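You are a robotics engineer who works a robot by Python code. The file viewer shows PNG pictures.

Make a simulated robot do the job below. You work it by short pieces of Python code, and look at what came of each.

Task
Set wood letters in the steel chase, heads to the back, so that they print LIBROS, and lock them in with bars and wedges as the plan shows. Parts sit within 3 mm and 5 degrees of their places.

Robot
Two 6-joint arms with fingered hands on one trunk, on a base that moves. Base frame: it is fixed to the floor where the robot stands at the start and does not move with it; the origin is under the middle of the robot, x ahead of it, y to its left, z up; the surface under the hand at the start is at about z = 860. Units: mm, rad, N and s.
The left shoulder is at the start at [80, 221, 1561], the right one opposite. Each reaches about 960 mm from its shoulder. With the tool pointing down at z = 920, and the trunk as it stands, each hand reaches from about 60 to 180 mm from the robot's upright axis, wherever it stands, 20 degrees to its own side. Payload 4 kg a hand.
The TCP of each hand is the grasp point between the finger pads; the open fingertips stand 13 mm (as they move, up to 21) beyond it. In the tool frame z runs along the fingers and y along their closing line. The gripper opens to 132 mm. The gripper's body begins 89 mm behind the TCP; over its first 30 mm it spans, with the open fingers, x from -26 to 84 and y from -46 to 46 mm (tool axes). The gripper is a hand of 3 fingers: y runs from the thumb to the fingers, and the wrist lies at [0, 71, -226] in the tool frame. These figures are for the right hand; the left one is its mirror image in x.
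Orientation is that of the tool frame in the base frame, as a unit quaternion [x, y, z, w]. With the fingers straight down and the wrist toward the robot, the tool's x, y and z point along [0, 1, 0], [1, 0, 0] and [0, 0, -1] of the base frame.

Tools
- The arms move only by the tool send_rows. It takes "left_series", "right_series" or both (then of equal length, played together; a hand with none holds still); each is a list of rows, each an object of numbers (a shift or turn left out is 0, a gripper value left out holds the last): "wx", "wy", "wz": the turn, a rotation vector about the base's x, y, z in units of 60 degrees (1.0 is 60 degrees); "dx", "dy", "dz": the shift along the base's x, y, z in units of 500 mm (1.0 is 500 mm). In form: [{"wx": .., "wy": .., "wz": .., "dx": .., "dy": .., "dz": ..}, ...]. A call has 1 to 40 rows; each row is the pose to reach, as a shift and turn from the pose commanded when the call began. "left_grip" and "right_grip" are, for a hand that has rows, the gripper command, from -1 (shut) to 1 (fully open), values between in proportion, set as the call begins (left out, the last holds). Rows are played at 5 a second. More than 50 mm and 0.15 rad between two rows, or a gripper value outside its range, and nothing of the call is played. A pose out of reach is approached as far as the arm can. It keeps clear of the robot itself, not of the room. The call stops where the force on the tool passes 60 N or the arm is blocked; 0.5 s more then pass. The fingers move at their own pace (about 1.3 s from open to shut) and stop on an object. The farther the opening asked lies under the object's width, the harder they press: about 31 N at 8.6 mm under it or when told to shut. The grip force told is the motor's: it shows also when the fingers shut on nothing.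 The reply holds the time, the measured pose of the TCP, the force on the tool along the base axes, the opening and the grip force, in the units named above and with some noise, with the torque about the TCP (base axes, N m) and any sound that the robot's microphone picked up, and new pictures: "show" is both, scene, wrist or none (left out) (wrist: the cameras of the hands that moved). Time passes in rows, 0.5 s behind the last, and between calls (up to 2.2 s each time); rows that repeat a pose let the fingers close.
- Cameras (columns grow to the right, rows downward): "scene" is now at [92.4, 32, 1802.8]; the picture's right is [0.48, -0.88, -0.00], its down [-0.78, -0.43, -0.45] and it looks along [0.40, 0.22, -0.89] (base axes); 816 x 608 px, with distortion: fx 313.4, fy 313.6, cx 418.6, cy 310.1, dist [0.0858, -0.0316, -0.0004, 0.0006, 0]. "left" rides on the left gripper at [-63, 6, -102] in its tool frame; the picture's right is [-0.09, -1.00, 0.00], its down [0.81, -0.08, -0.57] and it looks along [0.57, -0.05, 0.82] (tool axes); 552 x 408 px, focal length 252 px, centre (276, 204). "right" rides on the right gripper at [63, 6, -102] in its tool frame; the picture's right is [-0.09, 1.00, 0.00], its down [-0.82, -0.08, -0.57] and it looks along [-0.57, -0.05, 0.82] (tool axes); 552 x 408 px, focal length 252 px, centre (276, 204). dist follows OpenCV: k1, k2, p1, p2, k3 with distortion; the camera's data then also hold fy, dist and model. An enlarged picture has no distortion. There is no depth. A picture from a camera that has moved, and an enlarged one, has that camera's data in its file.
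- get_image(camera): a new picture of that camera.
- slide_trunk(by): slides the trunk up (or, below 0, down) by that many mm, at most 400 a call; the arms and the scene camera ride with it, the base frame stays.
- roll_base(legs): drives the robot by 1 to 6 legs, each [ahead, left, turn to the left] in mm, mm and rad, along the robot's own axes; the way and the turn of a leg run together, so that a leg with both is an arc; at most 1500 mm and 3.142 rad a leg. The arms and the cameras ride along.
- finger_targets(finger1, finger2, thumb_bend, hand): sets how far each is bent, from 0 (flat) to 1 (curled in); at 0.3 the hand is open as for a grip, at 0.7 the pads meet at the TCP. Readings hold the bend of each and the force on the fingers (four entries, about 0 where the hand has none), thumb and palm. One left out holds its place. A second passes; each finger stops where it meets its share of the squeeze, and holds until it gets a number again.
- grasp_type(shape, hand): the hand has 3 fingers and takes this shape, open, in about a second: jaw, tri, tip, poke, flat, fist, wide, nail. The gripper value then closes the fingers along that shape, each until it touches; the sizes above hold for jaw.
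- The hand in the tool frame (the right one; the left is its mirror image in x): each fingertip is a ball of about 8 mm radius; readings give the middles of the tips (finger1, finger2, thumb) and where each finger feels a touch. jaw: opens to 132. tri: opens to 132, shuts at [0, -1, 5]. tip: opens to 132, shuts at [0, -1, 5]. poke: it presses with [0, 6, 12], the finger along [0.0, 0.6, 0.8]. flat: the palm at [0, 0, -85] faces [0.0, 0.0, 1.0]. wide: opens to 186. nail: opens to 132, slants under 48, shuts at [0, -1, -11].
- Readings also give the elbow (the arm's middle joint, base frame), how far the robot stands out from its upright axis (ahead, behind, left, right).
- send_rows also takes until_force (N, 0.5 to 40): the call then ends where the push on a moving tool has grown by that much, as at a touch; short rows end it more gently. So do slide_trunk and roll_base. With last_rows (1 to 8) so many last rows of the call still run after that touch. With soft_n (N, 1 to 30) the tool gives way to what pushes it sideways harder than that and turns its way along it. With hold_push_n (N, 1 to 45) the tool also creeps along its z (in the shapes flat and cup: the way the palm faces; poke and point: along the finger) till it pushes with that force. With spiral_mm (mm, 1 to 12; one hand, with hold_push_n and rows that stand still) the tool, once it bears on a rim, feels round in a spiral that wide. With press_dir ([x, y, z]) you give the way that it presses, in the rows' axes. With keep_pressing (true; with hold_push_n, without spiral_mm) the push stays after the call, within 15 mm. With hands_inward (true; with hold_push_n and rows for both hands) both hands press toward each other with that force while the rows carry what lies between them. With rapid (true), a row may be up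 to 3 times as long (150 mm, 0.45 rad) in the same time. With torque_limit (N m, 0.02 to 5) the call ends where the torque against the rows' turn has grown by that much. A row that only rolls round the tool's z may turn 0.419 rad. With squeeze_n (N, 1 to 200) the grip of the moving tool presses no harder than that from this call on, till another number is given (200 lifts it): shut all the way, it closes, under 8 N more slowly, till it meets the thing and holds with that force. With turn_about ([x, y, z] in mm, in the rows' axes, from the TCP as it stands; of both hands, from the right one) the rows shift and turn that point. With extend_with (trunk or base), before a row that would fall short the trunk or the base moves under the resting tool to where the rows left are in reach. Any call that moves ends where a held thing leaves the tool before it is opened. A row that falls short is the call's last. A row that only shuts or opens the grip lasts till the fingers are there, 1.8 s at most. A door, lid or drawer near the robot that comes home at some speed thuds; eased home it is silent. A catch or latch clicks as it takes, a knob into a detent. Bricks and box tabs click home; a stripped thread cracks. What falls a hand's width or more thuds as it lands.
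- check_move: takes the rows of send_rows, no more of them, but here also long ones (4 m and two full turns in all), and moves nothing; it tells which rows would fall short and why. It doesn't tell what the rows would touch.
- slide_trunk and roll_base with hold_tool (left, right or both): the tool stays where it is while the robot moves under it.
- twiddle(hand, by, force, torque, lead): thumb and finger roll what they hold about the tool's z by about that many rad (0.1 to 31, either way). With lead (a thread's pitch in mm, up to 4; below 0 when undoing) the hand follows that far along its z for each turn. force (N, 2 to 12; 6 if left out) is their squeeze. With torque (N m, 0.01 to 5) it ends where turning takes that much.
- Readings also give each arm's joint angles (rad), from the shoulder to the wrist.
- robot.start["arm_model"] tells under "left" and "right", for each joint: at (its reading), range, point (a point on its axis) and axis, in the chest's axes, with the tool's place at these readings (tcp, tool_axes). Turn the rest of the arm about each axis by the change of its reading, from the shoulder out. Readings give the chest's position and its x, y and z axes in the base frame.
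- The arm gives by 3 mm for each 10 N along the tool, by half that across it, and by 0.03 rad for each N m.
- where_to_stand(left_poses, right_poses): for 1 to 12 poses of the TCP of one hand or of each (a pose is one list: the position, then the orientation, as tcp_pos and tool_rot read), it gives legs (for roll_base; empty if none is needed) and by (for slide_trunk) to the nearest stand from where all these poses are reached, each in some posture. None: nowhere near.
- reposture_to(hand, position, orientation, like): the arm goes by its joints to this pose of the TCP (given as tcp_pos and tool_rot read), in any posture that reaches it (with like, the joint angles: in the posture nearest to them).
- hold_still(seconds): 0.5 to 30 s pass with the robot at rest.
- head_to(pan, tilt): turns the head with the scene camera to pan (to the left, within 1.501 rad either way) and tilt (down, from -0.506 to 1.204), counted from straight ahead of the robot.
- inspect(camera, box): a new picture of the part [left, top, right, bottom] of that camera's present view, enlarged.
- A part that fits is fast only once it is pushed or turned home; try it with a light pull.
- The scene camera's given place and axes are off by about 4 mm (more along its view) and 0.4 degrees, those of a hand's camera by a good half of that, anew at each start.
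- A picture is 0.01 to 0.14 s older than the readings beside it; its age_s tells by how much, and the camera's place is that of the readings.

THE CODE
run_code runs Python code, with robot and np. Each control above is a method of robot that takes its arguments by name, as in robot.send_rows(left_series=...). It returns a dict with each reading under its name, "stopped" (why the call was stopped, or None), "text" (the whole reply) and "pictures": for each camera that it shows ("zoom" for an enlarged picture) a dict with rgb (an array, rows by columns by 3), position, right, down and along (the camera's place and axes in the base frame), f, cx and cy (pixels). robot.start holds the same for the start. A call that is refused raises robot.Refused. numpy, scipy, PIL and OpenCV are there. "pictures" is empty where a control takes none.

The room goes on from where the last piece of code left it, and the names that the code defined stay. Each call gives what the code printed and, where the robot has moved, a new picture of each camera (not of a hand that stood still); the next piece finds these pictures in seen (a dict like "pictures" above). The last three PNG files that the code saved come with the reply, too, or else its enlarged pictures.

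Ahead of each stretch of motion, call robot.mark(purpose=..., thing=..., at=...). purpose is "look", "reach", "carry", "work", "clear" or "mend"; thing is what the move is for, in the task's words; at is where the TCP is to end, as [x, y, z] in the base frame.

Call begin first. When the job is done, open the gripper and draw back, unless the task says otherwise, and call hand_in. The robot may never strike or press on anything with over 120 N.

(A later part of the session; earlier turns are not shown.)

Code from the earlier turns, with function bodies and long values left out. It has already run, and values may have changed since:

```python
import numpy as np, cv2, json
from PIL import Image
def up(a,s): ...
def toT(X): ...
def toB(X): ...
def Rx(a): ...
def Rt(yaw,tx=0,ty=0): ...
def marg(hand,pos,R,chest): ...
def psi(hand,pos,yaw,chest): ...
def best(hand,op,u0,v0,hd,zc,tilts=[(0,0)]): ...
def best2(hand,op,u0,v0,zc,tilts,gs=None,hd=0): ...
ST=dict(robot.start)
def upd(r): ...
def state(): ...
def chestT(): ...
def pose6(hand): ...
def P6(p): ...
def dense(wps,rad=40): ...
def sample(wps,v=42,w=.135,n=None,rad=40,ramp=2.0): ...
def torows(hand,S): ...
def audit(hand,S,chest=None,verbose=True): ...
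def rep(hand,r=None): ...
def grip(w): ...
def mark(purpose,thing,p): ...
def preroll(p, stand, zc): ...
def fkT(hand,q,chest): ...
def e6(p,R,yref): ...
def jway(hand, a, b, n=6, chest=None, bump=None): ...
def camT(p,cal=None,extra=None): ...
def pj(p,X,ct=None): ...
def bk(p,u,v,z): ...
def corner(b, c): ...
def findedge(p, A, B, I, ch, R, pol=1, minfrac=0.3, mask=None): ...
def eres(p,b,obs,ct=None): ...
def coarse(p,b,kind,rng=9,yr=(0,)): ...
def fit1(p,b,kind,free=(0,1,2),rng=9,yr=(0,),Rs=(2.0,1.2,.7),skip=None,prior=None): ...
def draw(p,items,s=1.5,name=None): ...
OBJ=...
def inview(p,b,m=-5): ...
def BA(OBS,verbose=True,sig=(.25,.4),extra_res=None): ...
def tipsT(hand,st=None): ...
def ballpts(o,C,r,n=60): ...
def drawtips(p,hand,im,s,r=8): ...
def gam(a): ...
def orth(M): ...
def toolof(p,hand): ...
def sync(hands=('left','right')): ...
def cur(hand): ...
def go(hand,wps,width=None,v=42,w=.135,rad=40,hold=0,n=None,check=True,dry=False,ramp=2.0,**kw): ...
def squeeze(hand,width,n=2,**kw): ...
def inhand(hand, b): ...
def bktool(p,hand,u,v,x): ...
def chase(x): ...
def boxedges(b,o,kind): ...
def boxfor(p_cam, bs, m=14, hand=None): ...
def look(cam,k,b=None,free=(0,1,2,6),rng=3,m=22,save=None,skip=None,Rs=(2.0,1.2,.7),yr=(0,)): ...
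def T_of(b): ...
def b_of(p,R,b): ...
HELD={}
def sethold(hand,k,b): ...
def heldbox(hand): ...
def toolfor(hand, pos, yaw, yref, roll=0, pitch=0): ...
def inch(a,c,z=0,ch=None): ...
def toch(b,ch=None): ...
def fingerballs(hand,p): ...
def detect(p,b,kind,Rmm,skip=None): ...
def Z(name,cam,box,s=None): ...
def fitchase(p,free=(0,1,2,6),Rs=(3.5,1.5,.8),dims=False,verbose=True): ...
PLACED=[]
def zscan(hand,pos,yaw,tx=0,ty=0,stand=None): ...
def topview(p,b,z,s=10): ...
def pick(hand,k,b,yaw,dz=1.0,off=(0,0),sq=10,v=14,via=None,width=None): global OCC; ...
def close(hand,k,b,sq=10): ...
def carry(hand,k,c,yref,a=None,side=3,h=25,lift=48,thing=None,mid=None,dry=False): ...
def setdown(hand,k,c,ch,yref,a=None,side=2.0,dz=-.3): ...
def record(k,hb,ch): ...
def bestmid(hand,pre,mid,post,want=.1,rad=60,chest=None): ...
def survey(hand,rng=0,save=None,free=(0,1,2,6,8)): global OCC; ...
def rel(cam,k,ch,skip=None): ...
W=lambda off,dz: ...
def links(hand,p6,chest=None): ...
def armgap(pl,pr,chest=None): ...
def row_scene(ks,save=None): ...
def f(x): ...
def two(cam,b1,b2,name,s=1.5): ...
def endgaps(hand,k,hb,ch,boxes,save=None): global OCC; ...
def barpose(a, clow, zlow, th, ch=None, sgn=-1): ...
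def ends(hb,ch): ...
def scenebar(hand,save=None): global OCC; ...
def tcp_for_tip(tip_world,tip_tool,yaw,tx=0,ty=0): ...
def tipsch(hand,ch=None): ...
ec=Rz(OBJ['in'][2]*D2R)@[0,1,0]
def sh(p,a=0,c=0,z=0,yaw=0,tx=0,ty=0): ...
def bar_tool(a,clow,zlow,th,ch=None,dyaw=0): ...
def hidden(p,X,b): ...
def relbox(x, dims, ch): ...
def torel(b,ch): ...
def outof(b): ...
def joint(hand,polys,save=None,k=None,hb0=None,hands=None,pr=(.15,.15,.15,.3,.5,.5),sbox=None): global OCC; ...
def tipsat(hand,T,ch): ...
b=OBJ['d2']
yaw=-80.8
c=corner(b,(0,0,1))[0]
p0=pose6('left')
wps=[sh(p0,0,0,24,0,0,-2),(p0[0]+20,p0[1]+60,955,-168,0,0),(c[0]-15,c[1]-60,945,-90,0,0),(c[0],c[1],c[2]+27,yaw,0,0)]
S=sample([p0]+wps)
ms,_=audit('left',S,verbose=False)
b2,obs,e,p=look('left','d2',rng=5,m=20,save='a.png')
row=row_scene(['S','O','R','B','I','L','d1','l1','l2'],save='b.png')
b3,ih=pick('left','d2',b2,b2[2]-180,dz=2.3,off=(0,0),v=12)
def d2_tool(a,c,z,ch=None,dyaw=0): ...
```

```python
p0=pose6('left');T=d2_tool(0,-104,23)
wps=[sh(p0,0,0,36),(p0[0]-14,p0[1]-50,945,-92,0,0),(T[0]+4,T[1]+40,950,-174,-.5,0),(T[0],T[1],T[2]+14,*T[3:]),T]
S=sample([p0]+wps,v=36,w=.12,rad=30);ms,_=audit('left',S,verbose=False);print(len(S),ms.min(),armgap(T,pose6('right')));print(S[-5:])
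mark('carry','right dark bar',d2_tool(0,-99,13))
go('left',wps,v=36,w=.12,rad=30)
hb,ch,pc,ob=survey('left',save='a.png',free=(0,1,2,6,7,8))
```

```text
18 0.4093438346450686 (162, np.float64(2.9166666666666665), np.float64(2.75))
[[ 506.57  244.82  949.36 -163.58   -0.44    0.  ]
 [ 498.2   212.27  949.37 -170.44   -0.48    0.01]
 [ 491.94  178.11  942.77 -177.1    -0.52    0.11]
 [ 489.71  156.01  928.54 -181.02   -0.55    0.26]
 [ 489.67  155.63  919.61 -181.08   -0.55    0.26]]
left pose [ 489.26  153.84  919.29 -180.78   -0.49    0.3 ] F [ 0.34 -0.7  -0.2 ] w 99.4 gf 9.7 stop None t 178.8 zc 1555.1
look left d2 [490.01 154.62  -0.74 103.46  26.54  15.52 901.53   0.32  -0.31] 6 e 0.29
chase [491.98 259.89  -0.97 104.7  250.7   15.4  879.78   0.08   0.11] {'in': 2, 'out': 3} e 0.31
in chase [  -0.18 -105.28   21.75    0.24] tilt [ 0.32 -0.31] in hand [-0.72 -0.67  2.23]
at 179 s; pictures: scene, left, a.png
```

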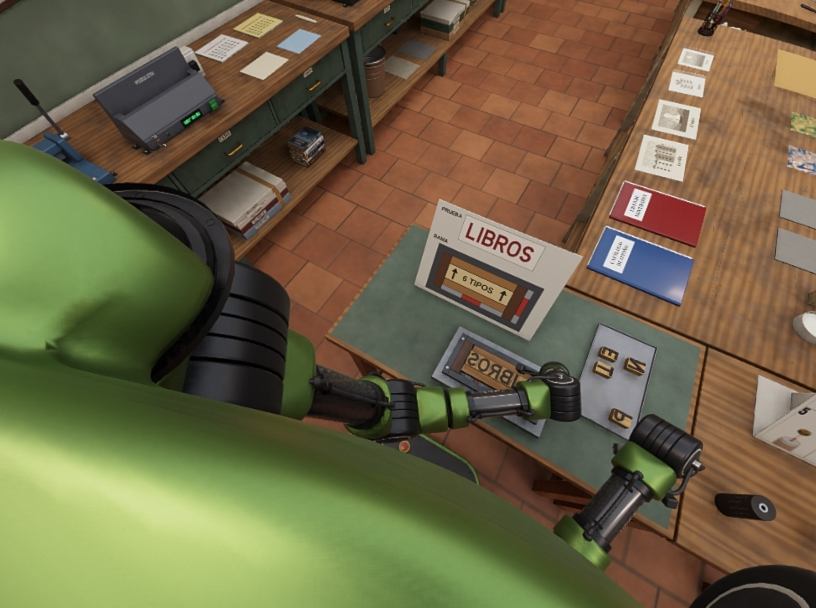

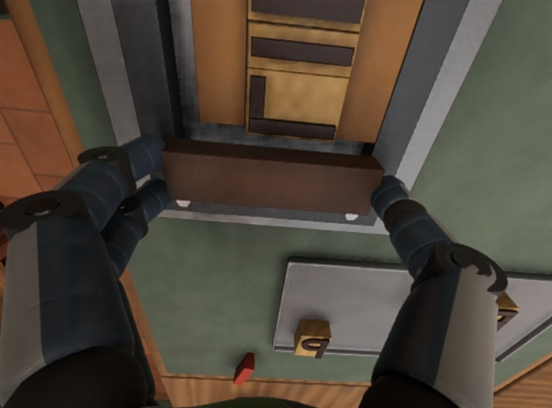

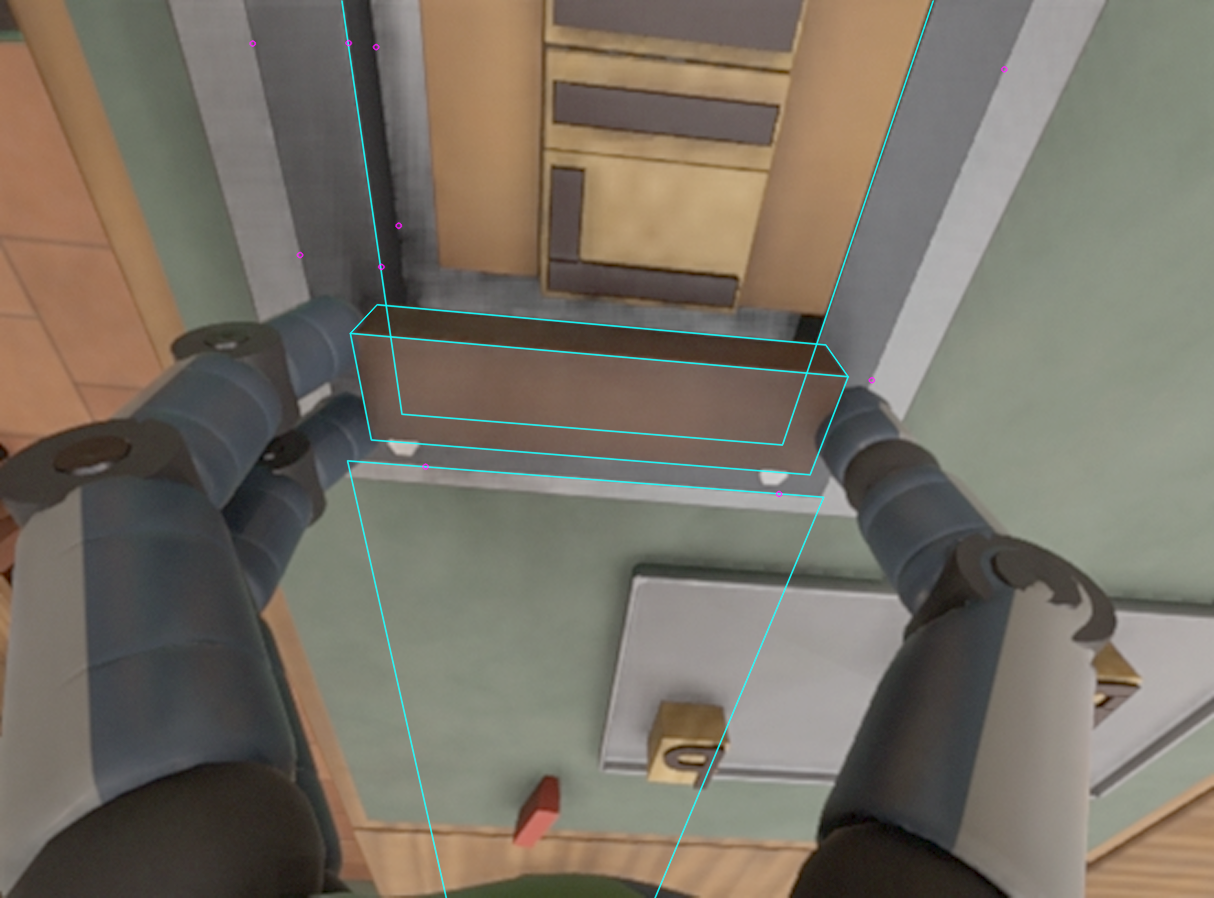

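```python
BX=[[130,60,250,190],[310,70,430,200]]
b,c=endgaps('left','d2',hb,ch,BX,save='a.png')
OCC=[OBJ[j] for j in PLACED if j!='L']+[hb]
bL,obs,e,p=look('left','L',rng=0,free=(0,1,2));print(toch(bL,ch))
print(tipsch('left',c))
```

```text
n edges [1, 1] [3, 4] rms 0.31 Du 105.07087111747646 bar [103.34  26.54  15.72] tilt [ 0.34 -0.25] pos [  -0.45 -105.28   21.75    0.35]
 bottom corners (a,c,z)
 [[  51.13  -91.7    22.06]
 [  51.3  -118.23   21.9 ]
 [ -52.2   -92.33   21.61]
 [ -52.04 -118.86   21.45]] 
 gaps to front/back wall [1.4  1.24 0.33 0.49]
look left L [497.97 186.77  -1.06  44.87  29.74  19.41 879.  ] 3 e 0.87
[  7.23 -73.    -0.78  -0.08]
[[ -58.43  -94.05   34.63]
 [ -58.52 -118.35   35.36]
 [  57.94 -105.56   35.7 ]]
at 179 s; pictures: a.png
```

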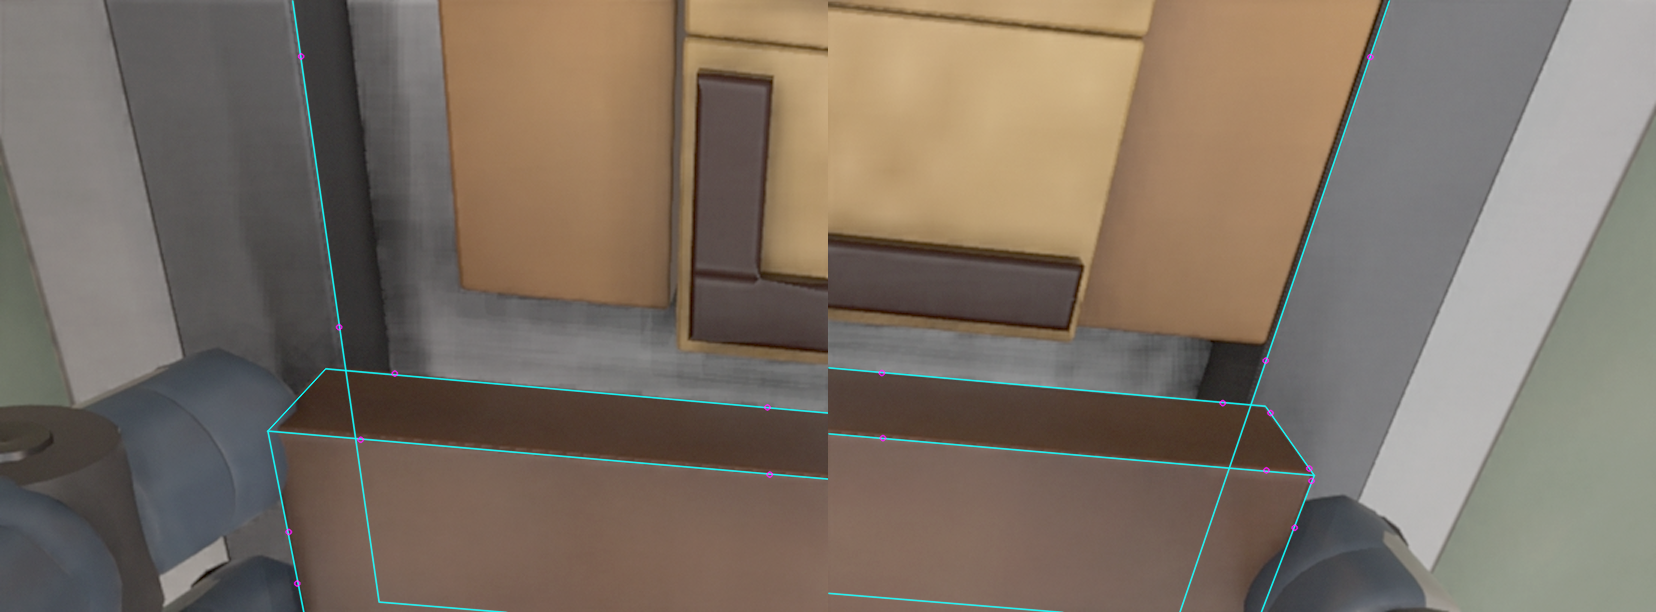

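```python
p0=pose6('left');A=sh(p0,.45,1.7,-4,-.3);T=sh(p0,.45,1.7,-8.9,-.3)
go('left',[A,T],n=5,rad=2,until_force=3)
hb,ch,pc,ob=survey('left',free=(0,1,2,6,7,8))
b,c=endgaps('left','d2',hb,ch,BX,save='a.png');print(tipsch('left',c),ST['left_finger forces'],ST['left_fingertips'])
```

```text
left pose [ 489.66  158.64  910.59 -181.25   -0.57    0.22] F [ 0.19  0.36 -0.1 ] w 99.8 gf 9.9 stop None t 180.2 zc 1555.1
look left d2 [490.31 159.58  -1.16 103.46  26.54  15.52 893.06   0.44  -0.38] 6 e 0.39
chase [491.76 260.76  -0.98 104.7  250.7   15.4  880.5    0.1    0.16] {'in': 3, 'out': 3} e 0.30
in chase [   0.28 -101.18   12.56   -0.18] tilt [ 0.44 -0.38] in hand [-0.85 -0.54  2.  ]
n edges [1, 1] [4, 3] rms 0.27 Du 105.01646190228129 bar [103.    26.54  15.92] tilt [ 0.61 -0.23] pos [   0.   -101.03   12.56   -0.09]
 bottom corners (a,c,z)
 [[  51.52  -87.85   12.9 ]
 [  51.48 -114.38   12.62]
 [ -51.47  -87.68   12.5 ]
 [ -51.51 -114.22   12.22]] 
 gaps to front/back wall [0.99 1.03 1.04 0.99]
[[ -57.78  -89.62   25.31]
 [ -58.08 -113.92   26.  ]
 [  58.48 -102.12   26.19]] [5.2, 4.7, 0.0, 0.0, 9.5, 0.1] [[-12.3, 57.1, 5.3], [12.0, 57.3, 4.7], [-0.3, -59.2, 3.3]]
at 180 s; pictures: scene, left, a.png
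```

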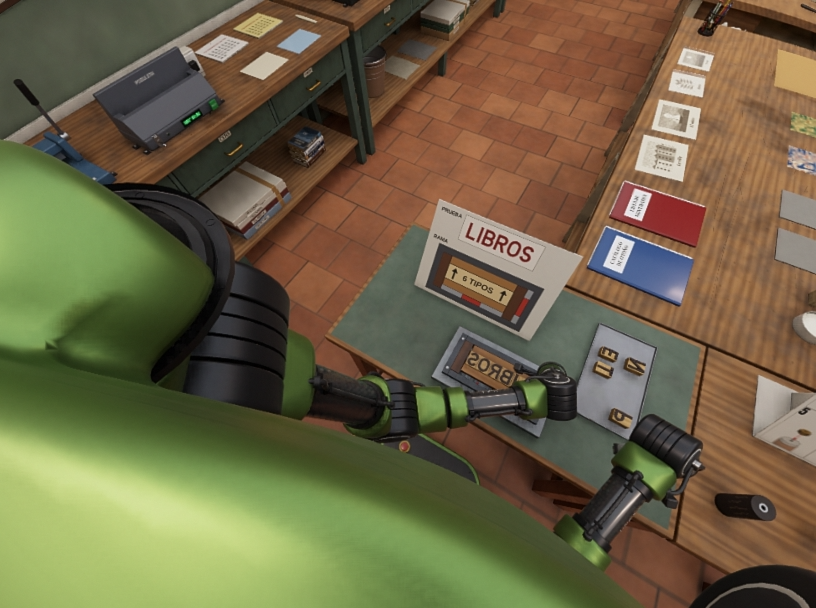

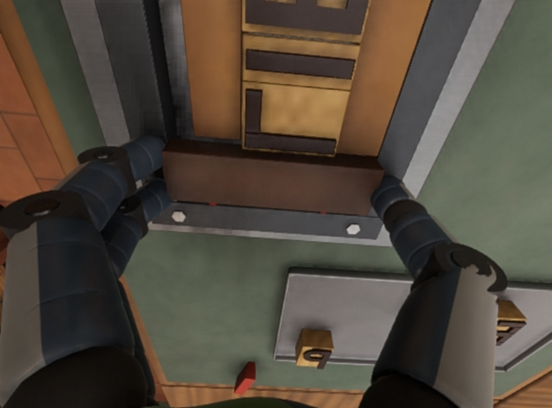

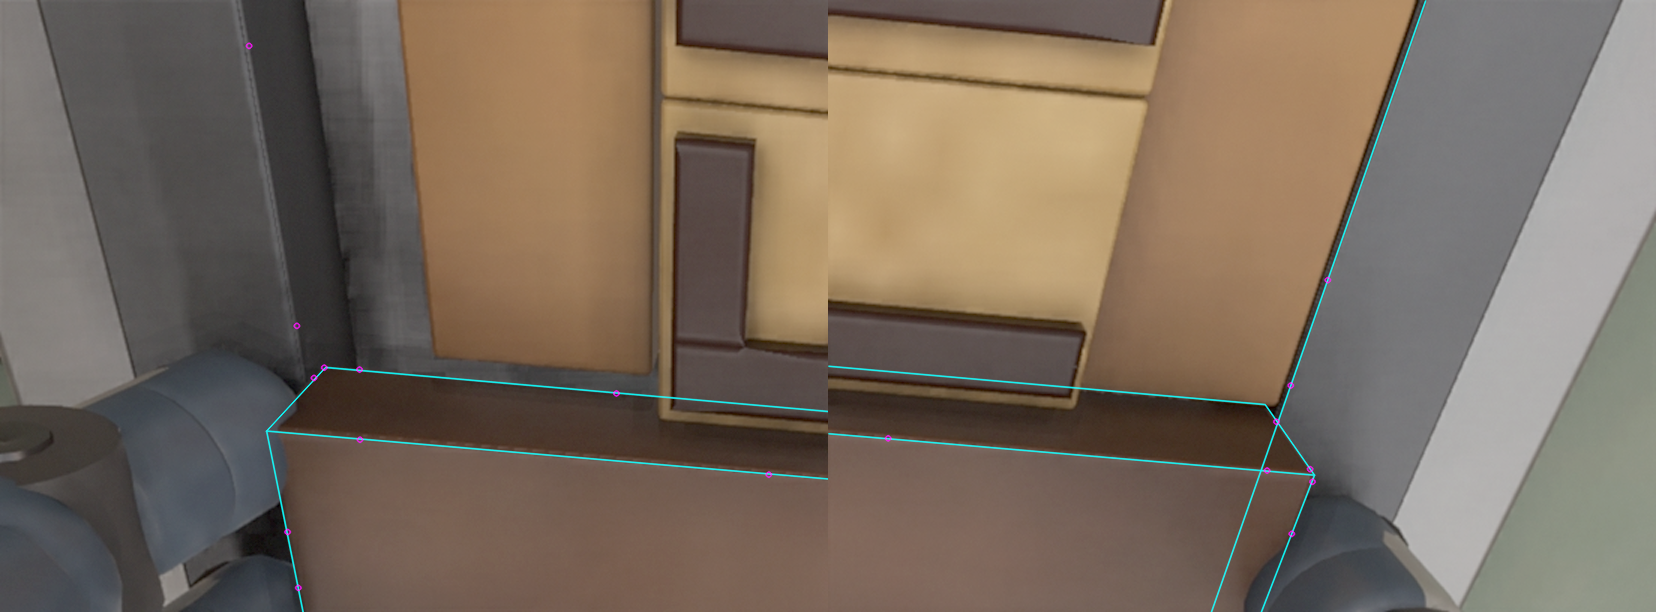

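```python
OCC=[OBJ[j] for j in PLACED if j!='L']
bL,obs,e,p=look('left','L',rng=0,free=(0,1,2,6),save='a.png');print('L',toch(bL,ch),'bar-L gap',toch(bL,ch)[1]-29.74/2-(toch(hb,ch)[1]+13.27))
r2=row_scene(['S','d1','l1','l2'],save='b.png')
```

```text
look left L [497.65 188.22  -1.07  44.87  29.74  19.41 880.5 ] 3 e 0.16
L [  7.14 -72.43  -0.01  -0.09] bar-L gap 0.6138887887255748
chase [492.1  258.89  -1.25 105.08 251.89  15.66 879.     0.     0.  ] {'in': 4, 'out': 4} e 1.60
  S [ 6.32 77.59  0.18] 3 e 0.22
  d1 [  0.3  113.75   0.14] 3 e 0.38
  l1 [ 40.93   4.73 -89.36] 3 e 1.21
  l2 [-27.83   6.98  89.9 ] 5 e 0.55
at 180 s; pictures: a.png, b.png
```

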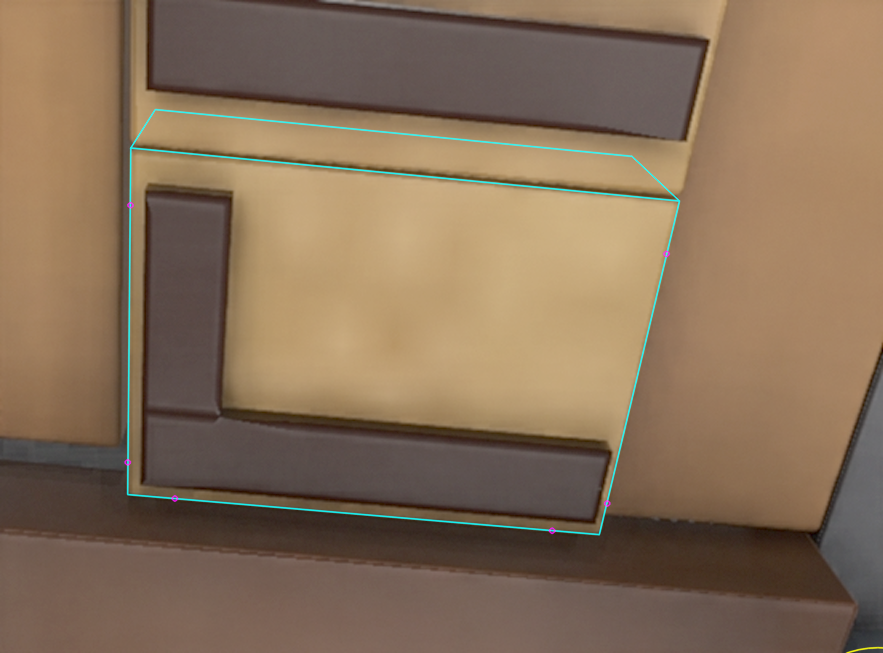

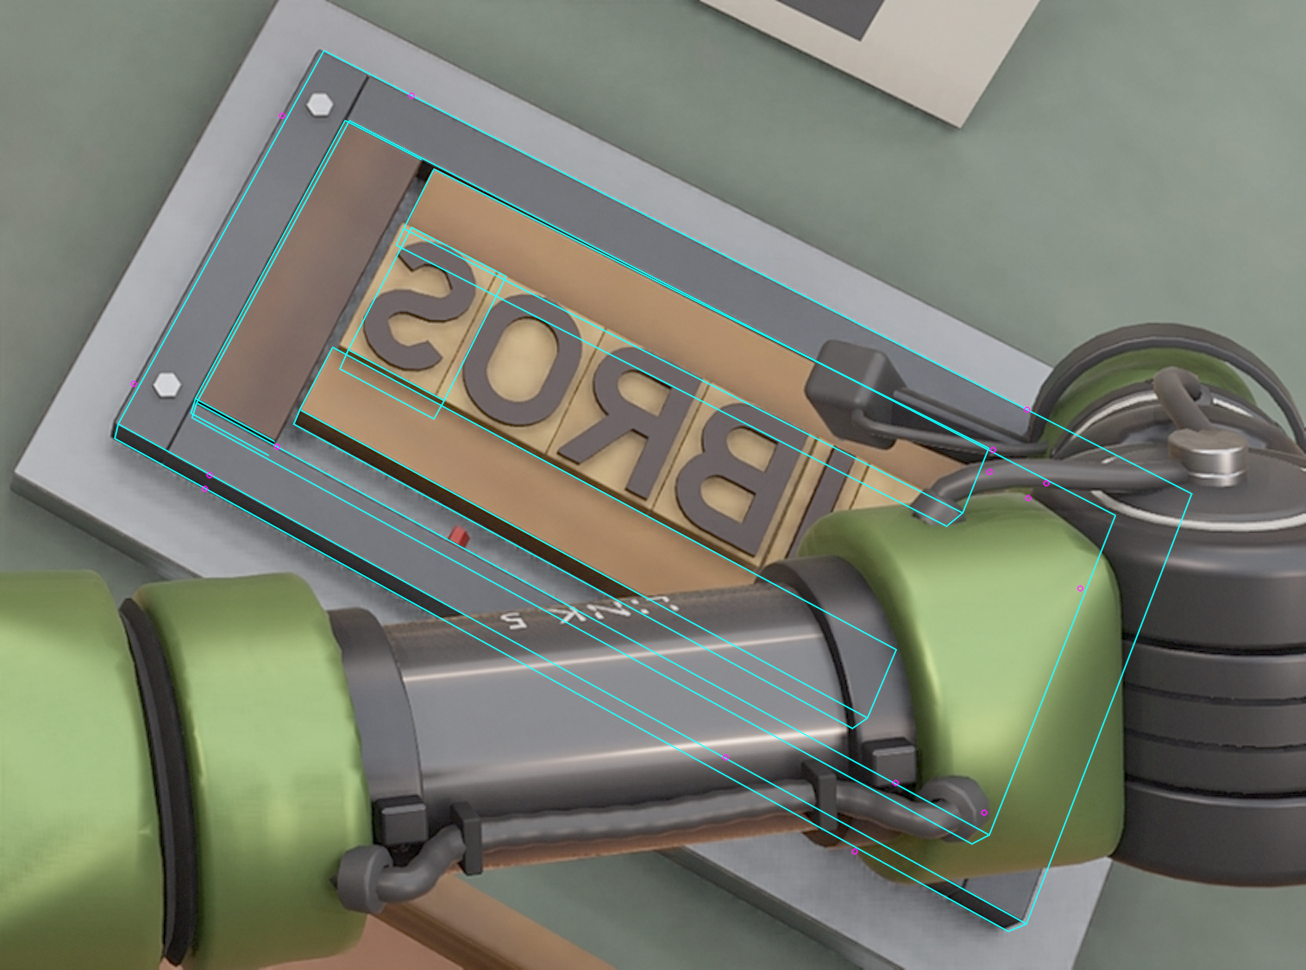

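```python
p0=pose6('left');T=sh(p0,0,5.2,0)
mark('work','right dark bar',T)
go('left',[T],n=5,until_force=3)
for k in ['S','O','R','B','I','L','l1']: OBJ[k][:2]+=4.3*ec[:2]
OBJ['l2'][:2]+=2*ec[:2]
hb,ch,pc,ob=survey('left',free=(0,1,2,6,7,8))
b,c=endgaps('left','d2',hb,ch,BX,save='a.png');print(tipsch('left',c),ST['left_finger forces'],ST['left_fingertips'])
p=Z('b','scene',boxfor('scene',[OBJ['out']],4),1.6)
```

```text
left pose [ 489.53  162.63  910.68 -181.22   -0.53    0.21] F [-1.72 -1.53 -0.5 ] w 99.8 gf 9.9 stop None t 181.5 zc 1555.1
look left d2 [490.12 163.33  -1.29 103.46  26.54  15.52 893.16  -0.16  -0.16] 6 e 0.40
chase [491.43 261.01  -0.98 104.7  250.7   15.4  880.07   0.11   0.1 ] {'in': 3, 'out': 3} e 0.33
in chase [  0.36 -97.69  13.09  -0.31] tilt [-0.16 -0.16] in hand [-0.76 -0.54  1.99]
n edges [1, 0] [3, 3] rms 0.21 Du 104.60794300272265 bar [102.68  26.54  16.23] tilt [-0.13 -0.09] pos [  0.25 -97.45  13.09  -0.13]
 bottom corners (a,c,z)
 [[  51.62  -84.29   13.15]
 [  51.56 -110.83   13.21]
 [ -51.06  -84.06   12.98]
 [ -51.12 -110.6    13.04]] 
 gaps to front/back wall [0.69 0.75 1.24 1.18]
[[ -57.47  -85.9    25.8 ]
 [ -57.76 -110.2    26.49]
 [  58.79  -98.34   26.77]] [5.3, 5.0, 0.1, 0.0, 9.3, 0.1] [[-12.3, 57.1, 5.3], [12.0, 57.3, 4.7], [-0.3, -59.2, 3.3]]
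at 181 s; pictures: scene, left, a.png, b.png
```

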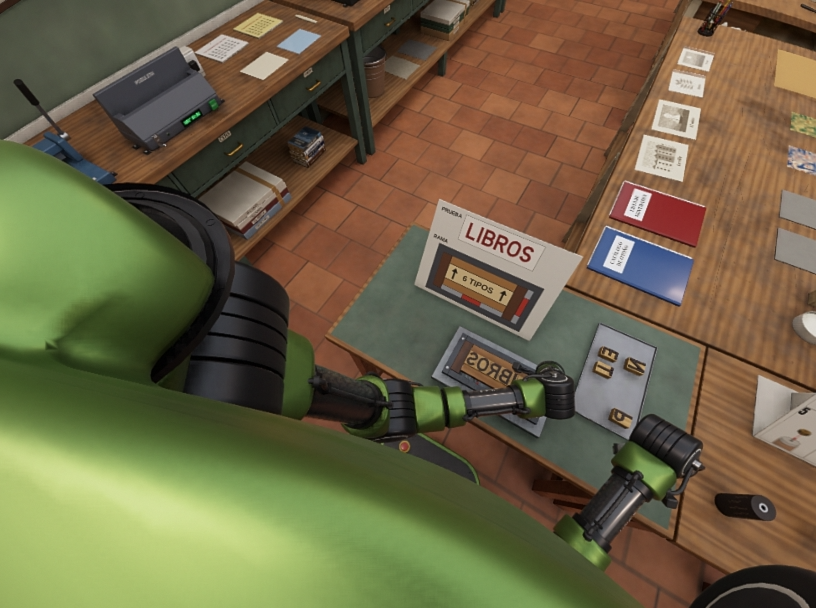

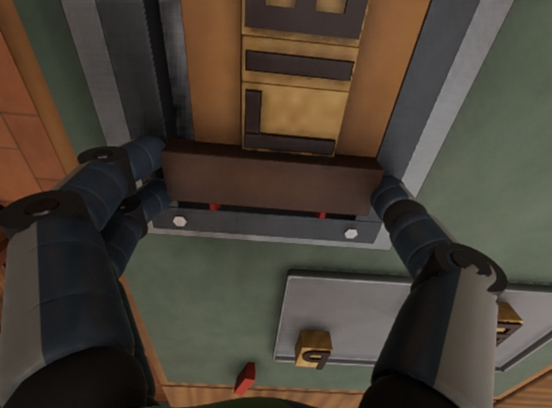

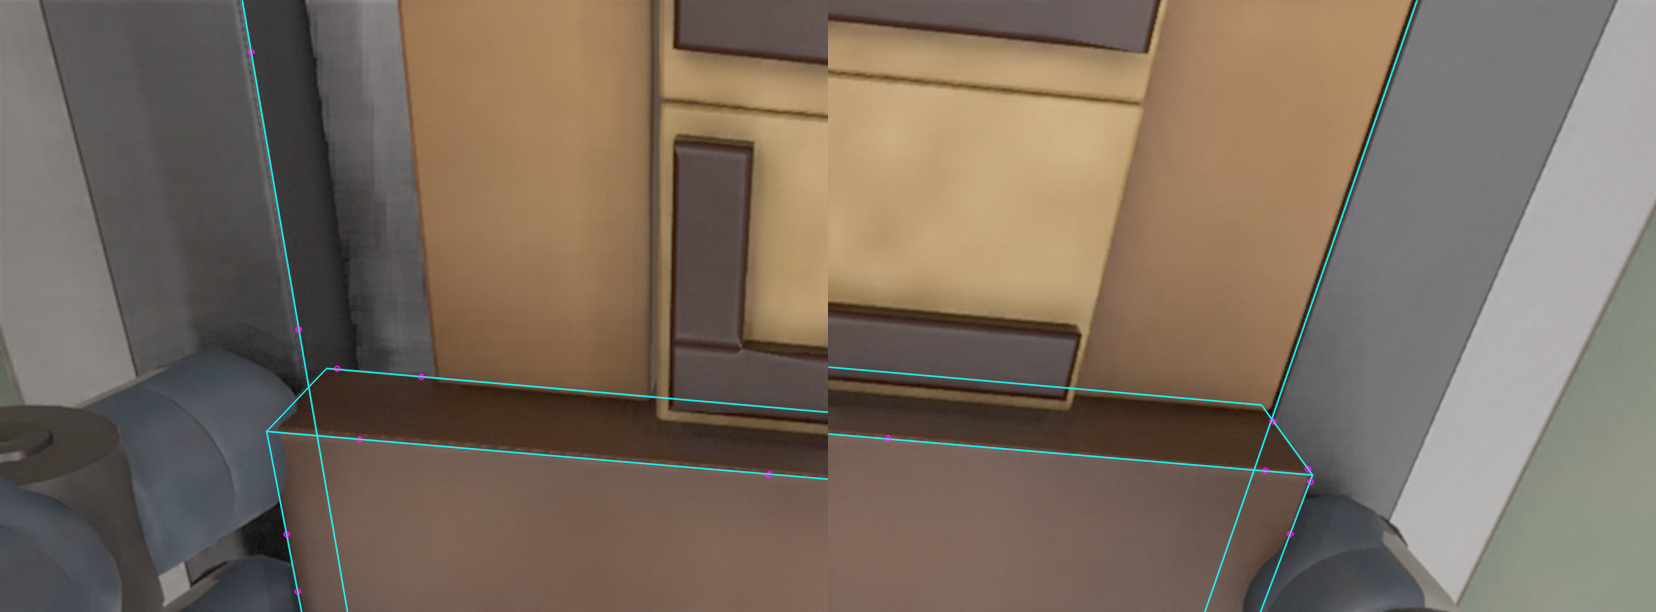

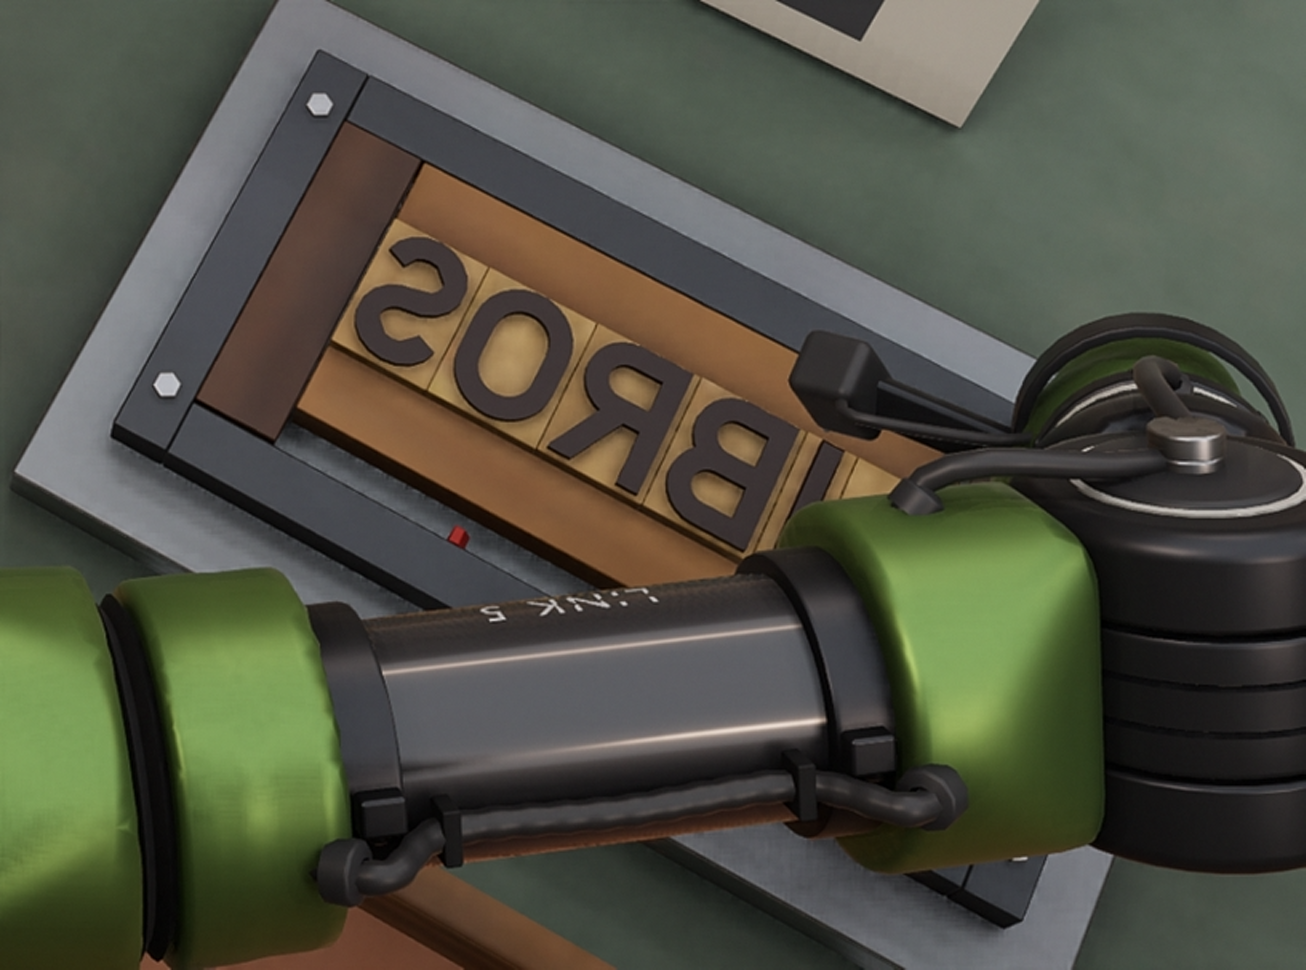

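```python
p0=pose6('left')
mark('clear','right dark bar',p0)
squeeze('left',112,n=1)
OBJ['d2']=np.r_[inch(0,-97.3)[:2],-1.17,103.46,26.54,15.52,879.]
OCC=[OBJ[j] for j in PLACED];pc=Z('kk','left',[0,0,552,408])
b,obs,e,p=look('left','d2',rng=0,free=(0,1,2,6,7,8),save='a.png',m=35)
if 'd2' not in PLACED: PLACED.append('d2')
OCC=[OBJ[j] for j in PLACED];ch,ob,tw=fitchase(pc,free=(0,1,2,6,7,8));print(toch(b,ch))
print(ST['text'][-600:])
```

```text
left pose [ 489.82  163.19  910.82 -181.21   -0.5     0.16] F [0.19 0.36 0.1 ] w 111.3 gf 0.0 stop None t 182.6 zc 1555.1
  tips [[-12.2, 64.6, 5.4], [12.0, 63.1, 5.0], [-0.1, -65.6, 4.0]] forces [0.0, 0.1, 0.0, 0.0, 0.1, 0.0]
Traceback (most recent call last):
  File "code112", line 6, in <module>
    b,obs,e,p=look('left','d2',rng=0,free=(0,1,2,6,7,8),save='a.png',m=35)
              ~~~~^^^^^^^^^^^^^^^^^^^^^^^^^^^^^^^^^^^^^^^^^^^^^^^^^^^^^^^^
  File "code33", line 11, in look
    b2,obs,e=fit1(p,b,KIND[k],free=free,rng=rng,skip=skip,Rs=Rs,yr=yr);print('look',cam,k,b2,len(obs),'e %.2f'%e)
             ~~~~^^^^^^^^^^^^^^^^^^^^^^^^^^^^^^^^^^^^^^^^^^^^^^^^^^^^^
  File "code21", line 105, in fit1
    s=least_squares(f,b[free],loss='soft_l1',f_scale=.7);b[free]=s.x
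                      ~^^^^^^
IndexError: index 7 is out of bounds for axis 0 with size 7
at 183 s; pictures: scene, left, 744_zoom.png, 746_zoom.png
```

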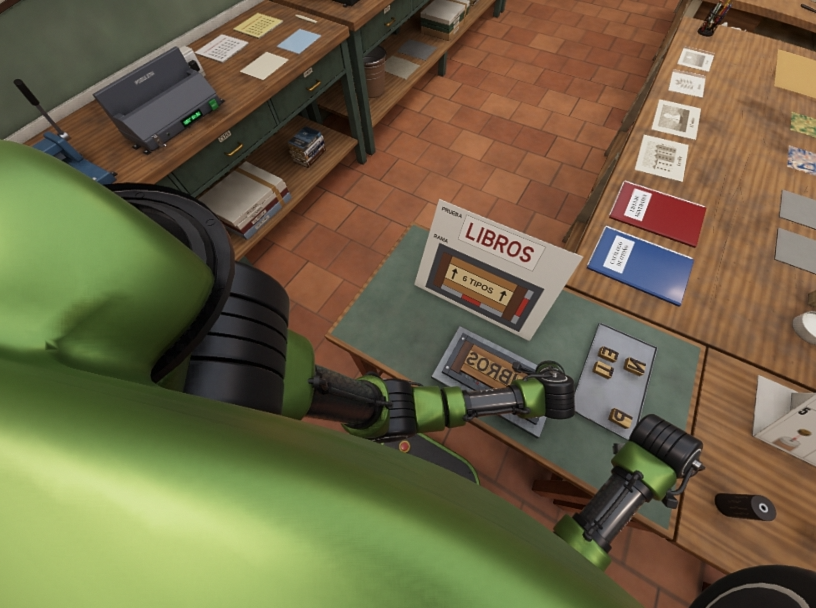

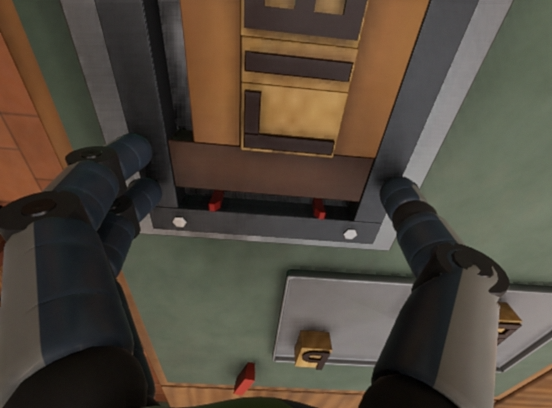

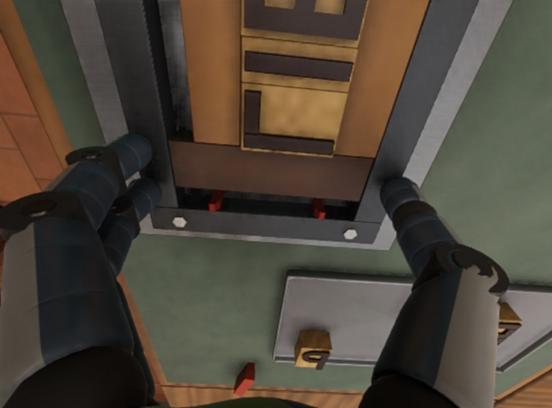

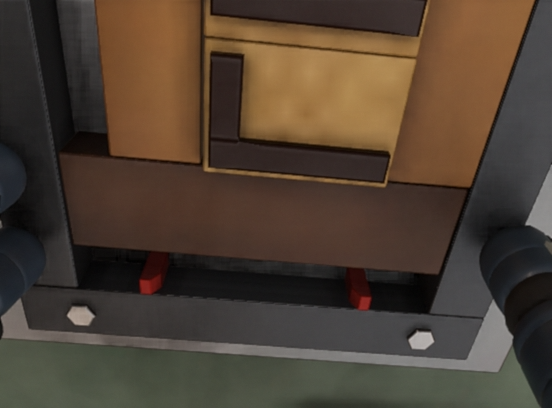

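```python
OCC=[OBJ[j] for j in PLACED]
b,obs,e,p=look('left','d2',np.r_[OBJ['d2'],0,0],rng=0,free=(0,1,2,6,7,8),m=35)
if 'd2' not in PLACED: PLACED.append('d2')
OCC=[OBJ[j] for j in PLACED];ch,ob,tw=fitchase(pc,free=(0,1,2,6,7,8));print(toch(b,ch))
pz=Z('z1','left',[165,150,365,240]);print(pz['rgb'].shape)
Image.fromarray(gam(draw(pz,[(b,None),(ch,None)],2.5))).save('a.png')
Image.fromarray(gam(up(pz['rgb'],2.5))).save('b.png')
pw=Z('z2','right',[150,100,400,300]);Image.fromarray(gam(draw(pw,[(heldbox('right'),None)],2))).save('c.png')
def backp(p,uv,z,ch,s=1):
    o,R=camT(p);uv=(np.atleast_2d(np.array(uv,float))+.5)/s-.5;d=np.c_[(uv[:,0]-p['cx'])/p['f'],(uv[:,1]-p['cy'])/p['f'],np.ones(len(uv))]@R
    P,Rc=T_of(ch);o2=Rc.T@(o-P);d2=d@Rc;return o2+d2*((z-o2[2])/d2[:,2])[:,None]
```

```text
look left d2 [489.69 163.51  -1.47 103.46  26.54  15.52 879.46   0.41   0.03] 6 e 0.10
chase [491.6  260.92  -1.18 104.7  250.7   15.4  880.05   0.06   0.18] {'in': 5, 'out': 3} e 0.26
[  0.1  -97.43  -0.59  -0.28]
(408, 552, 3)
at 183 s; pictures: a.png, b.png, c.png
```

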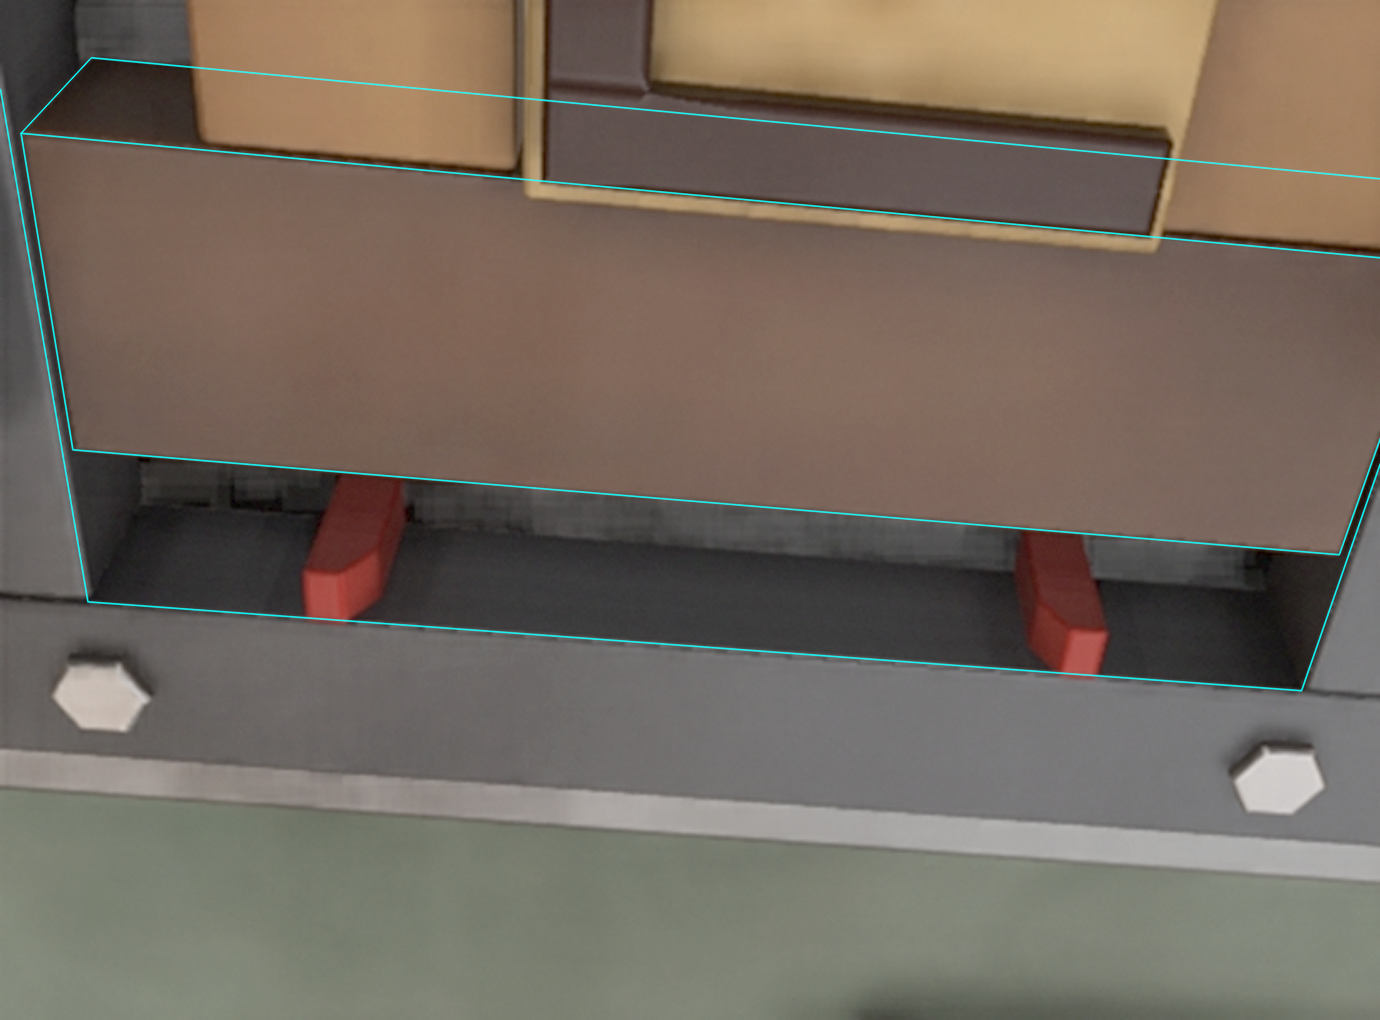

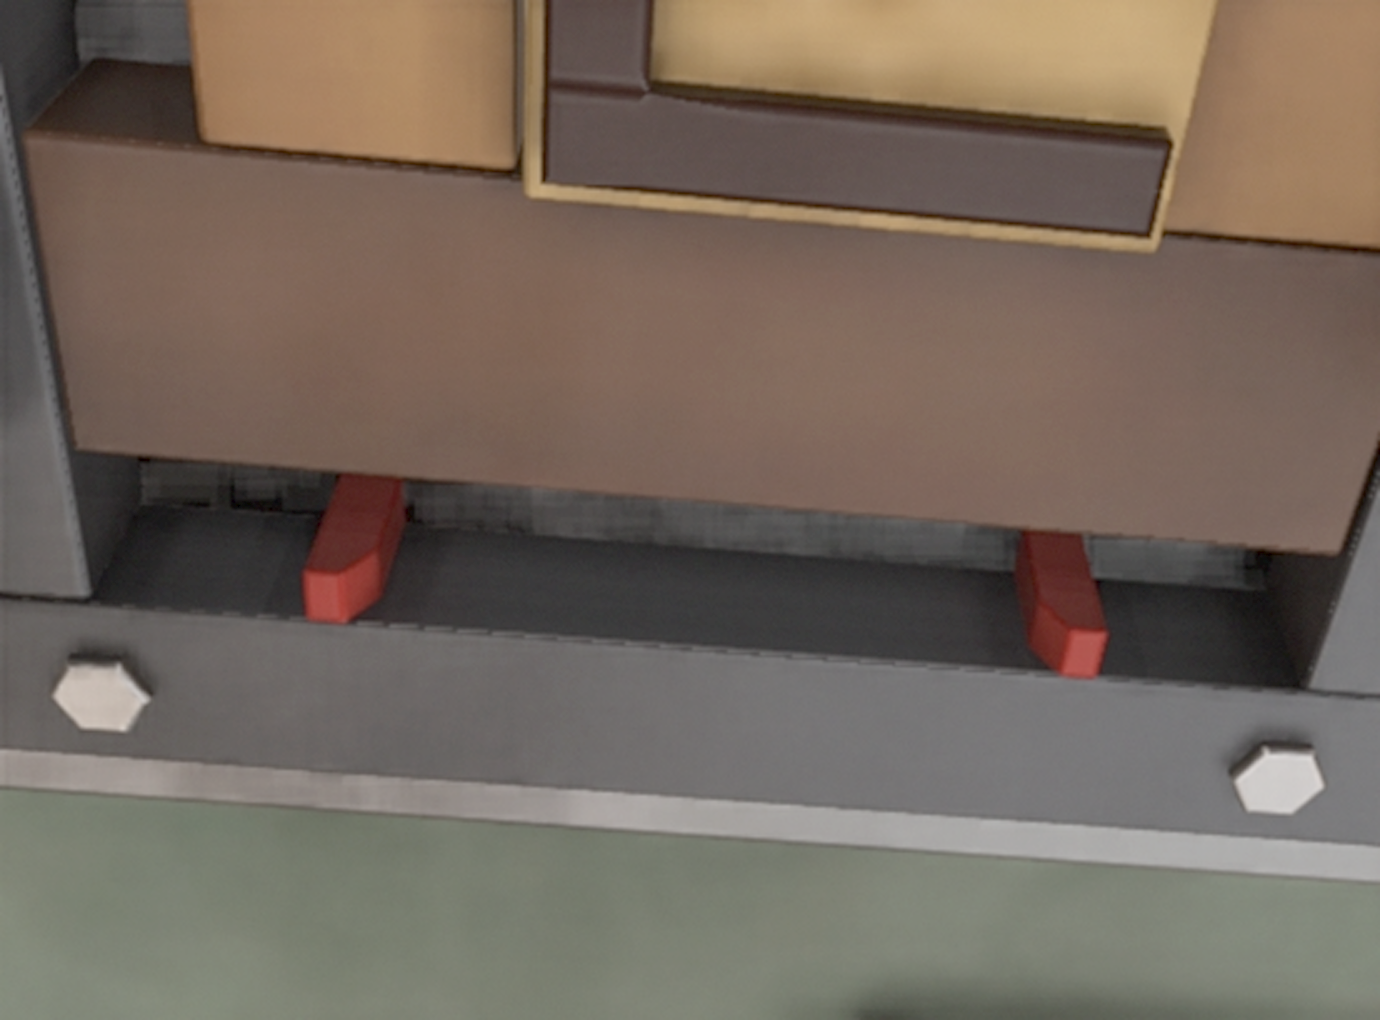

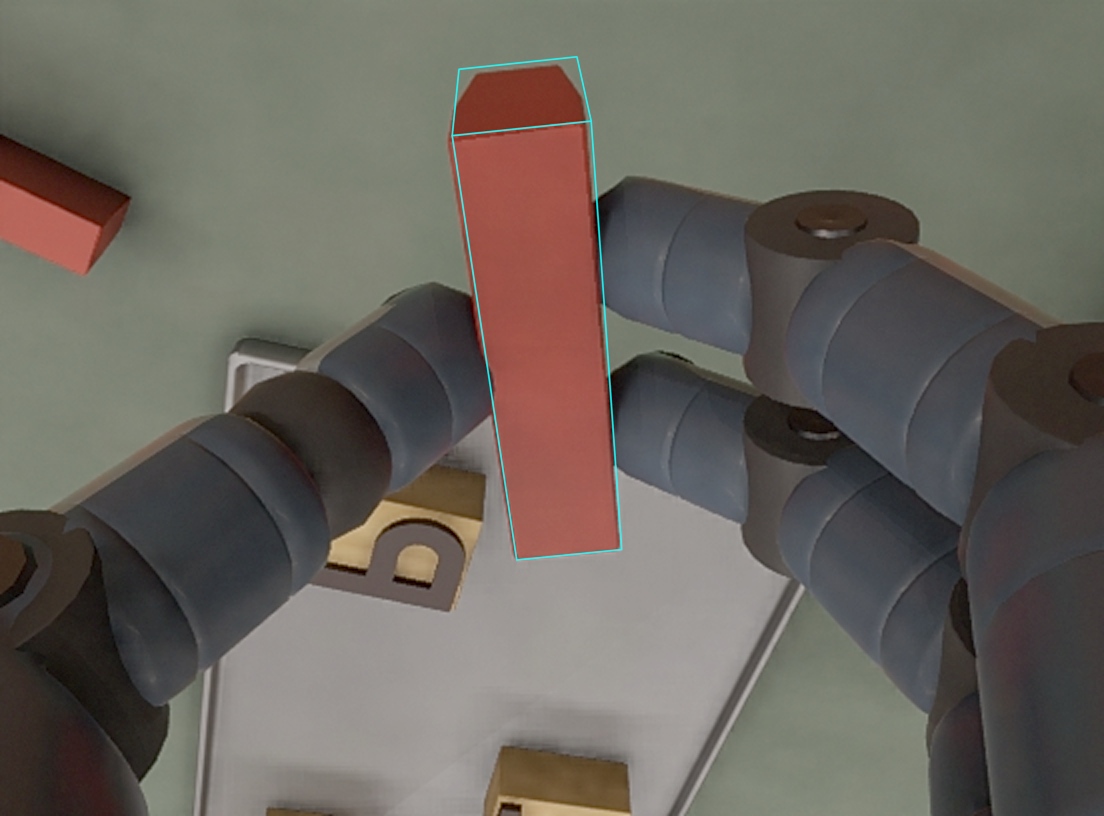

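```python
print(backp(pz,[(304,571),(337,571),(346,620),(1066,629),(1107,630),(1061,675),(75,450),(1338,553),(92,601),(700,646),(1308,690)],15.4,ch,2.5))
for z in (13,12,11,10): print(z,backp(pz,[(379,552),(1036,602)],z,ch,2.5).round(1).tolist())
print(backp(pz,[(405,522),(1014,568)],0,ch,2.5))
pw=Z('z2','right',[240,105,305,150]);Image.fromarray(gam(draw(pw,[(heldbox('right'),None)],2))).save('c.png')
print(ST['right_fingertips'],ST['right_gripper_width'],ST.get('right_touch'))
```

```text
[[ -33.88 -120.47   15.4 ]
 [ -31.13 -120.21   15.4 ]
 [ -30.64 -125.32   15.4 ]
 [  30.59 -120.59   15.4 ]
 [  34.1  -120.38   15.4 ]
 [  31.11 -125.6    15.4 ]
 [ -51.29 -110.2    15.4 ]
 [  51.47 -110.71   15.4 ]
 [ -51.96 -125.27   15.4 ]
 [  -0.4  -125.32   15.4 ]
 [  52.94 -125.26   15.4 ]]
13 [[-28.1, -119.7, 13.0], [28.1, -119.7, 13.0]]
12 [[-28.3, -120.4, 12.0], [28.4, -120.4, 12.0]]
11 [[-28.5, -121.1, 11.0], [28.6, -121.2, 11.0]]
10 [[-28.7, -121.8, 10.0], [28.9, -121.9, 10.0]]
[[ -28.29 -125.38    0.  ]
 [  28.67 -125.34    0.  ]]
[[11.8, 11.8, 4.8], [-11.6, 11.9, 5.3], [-0.2, -14.4, 2.7]] 10.8 [[11.5, 5.8, 5.1], [-11.4, 5.8, 4.9], [0.2, -7.3, 4.7]]
at 183 s; pictures: c.png
```

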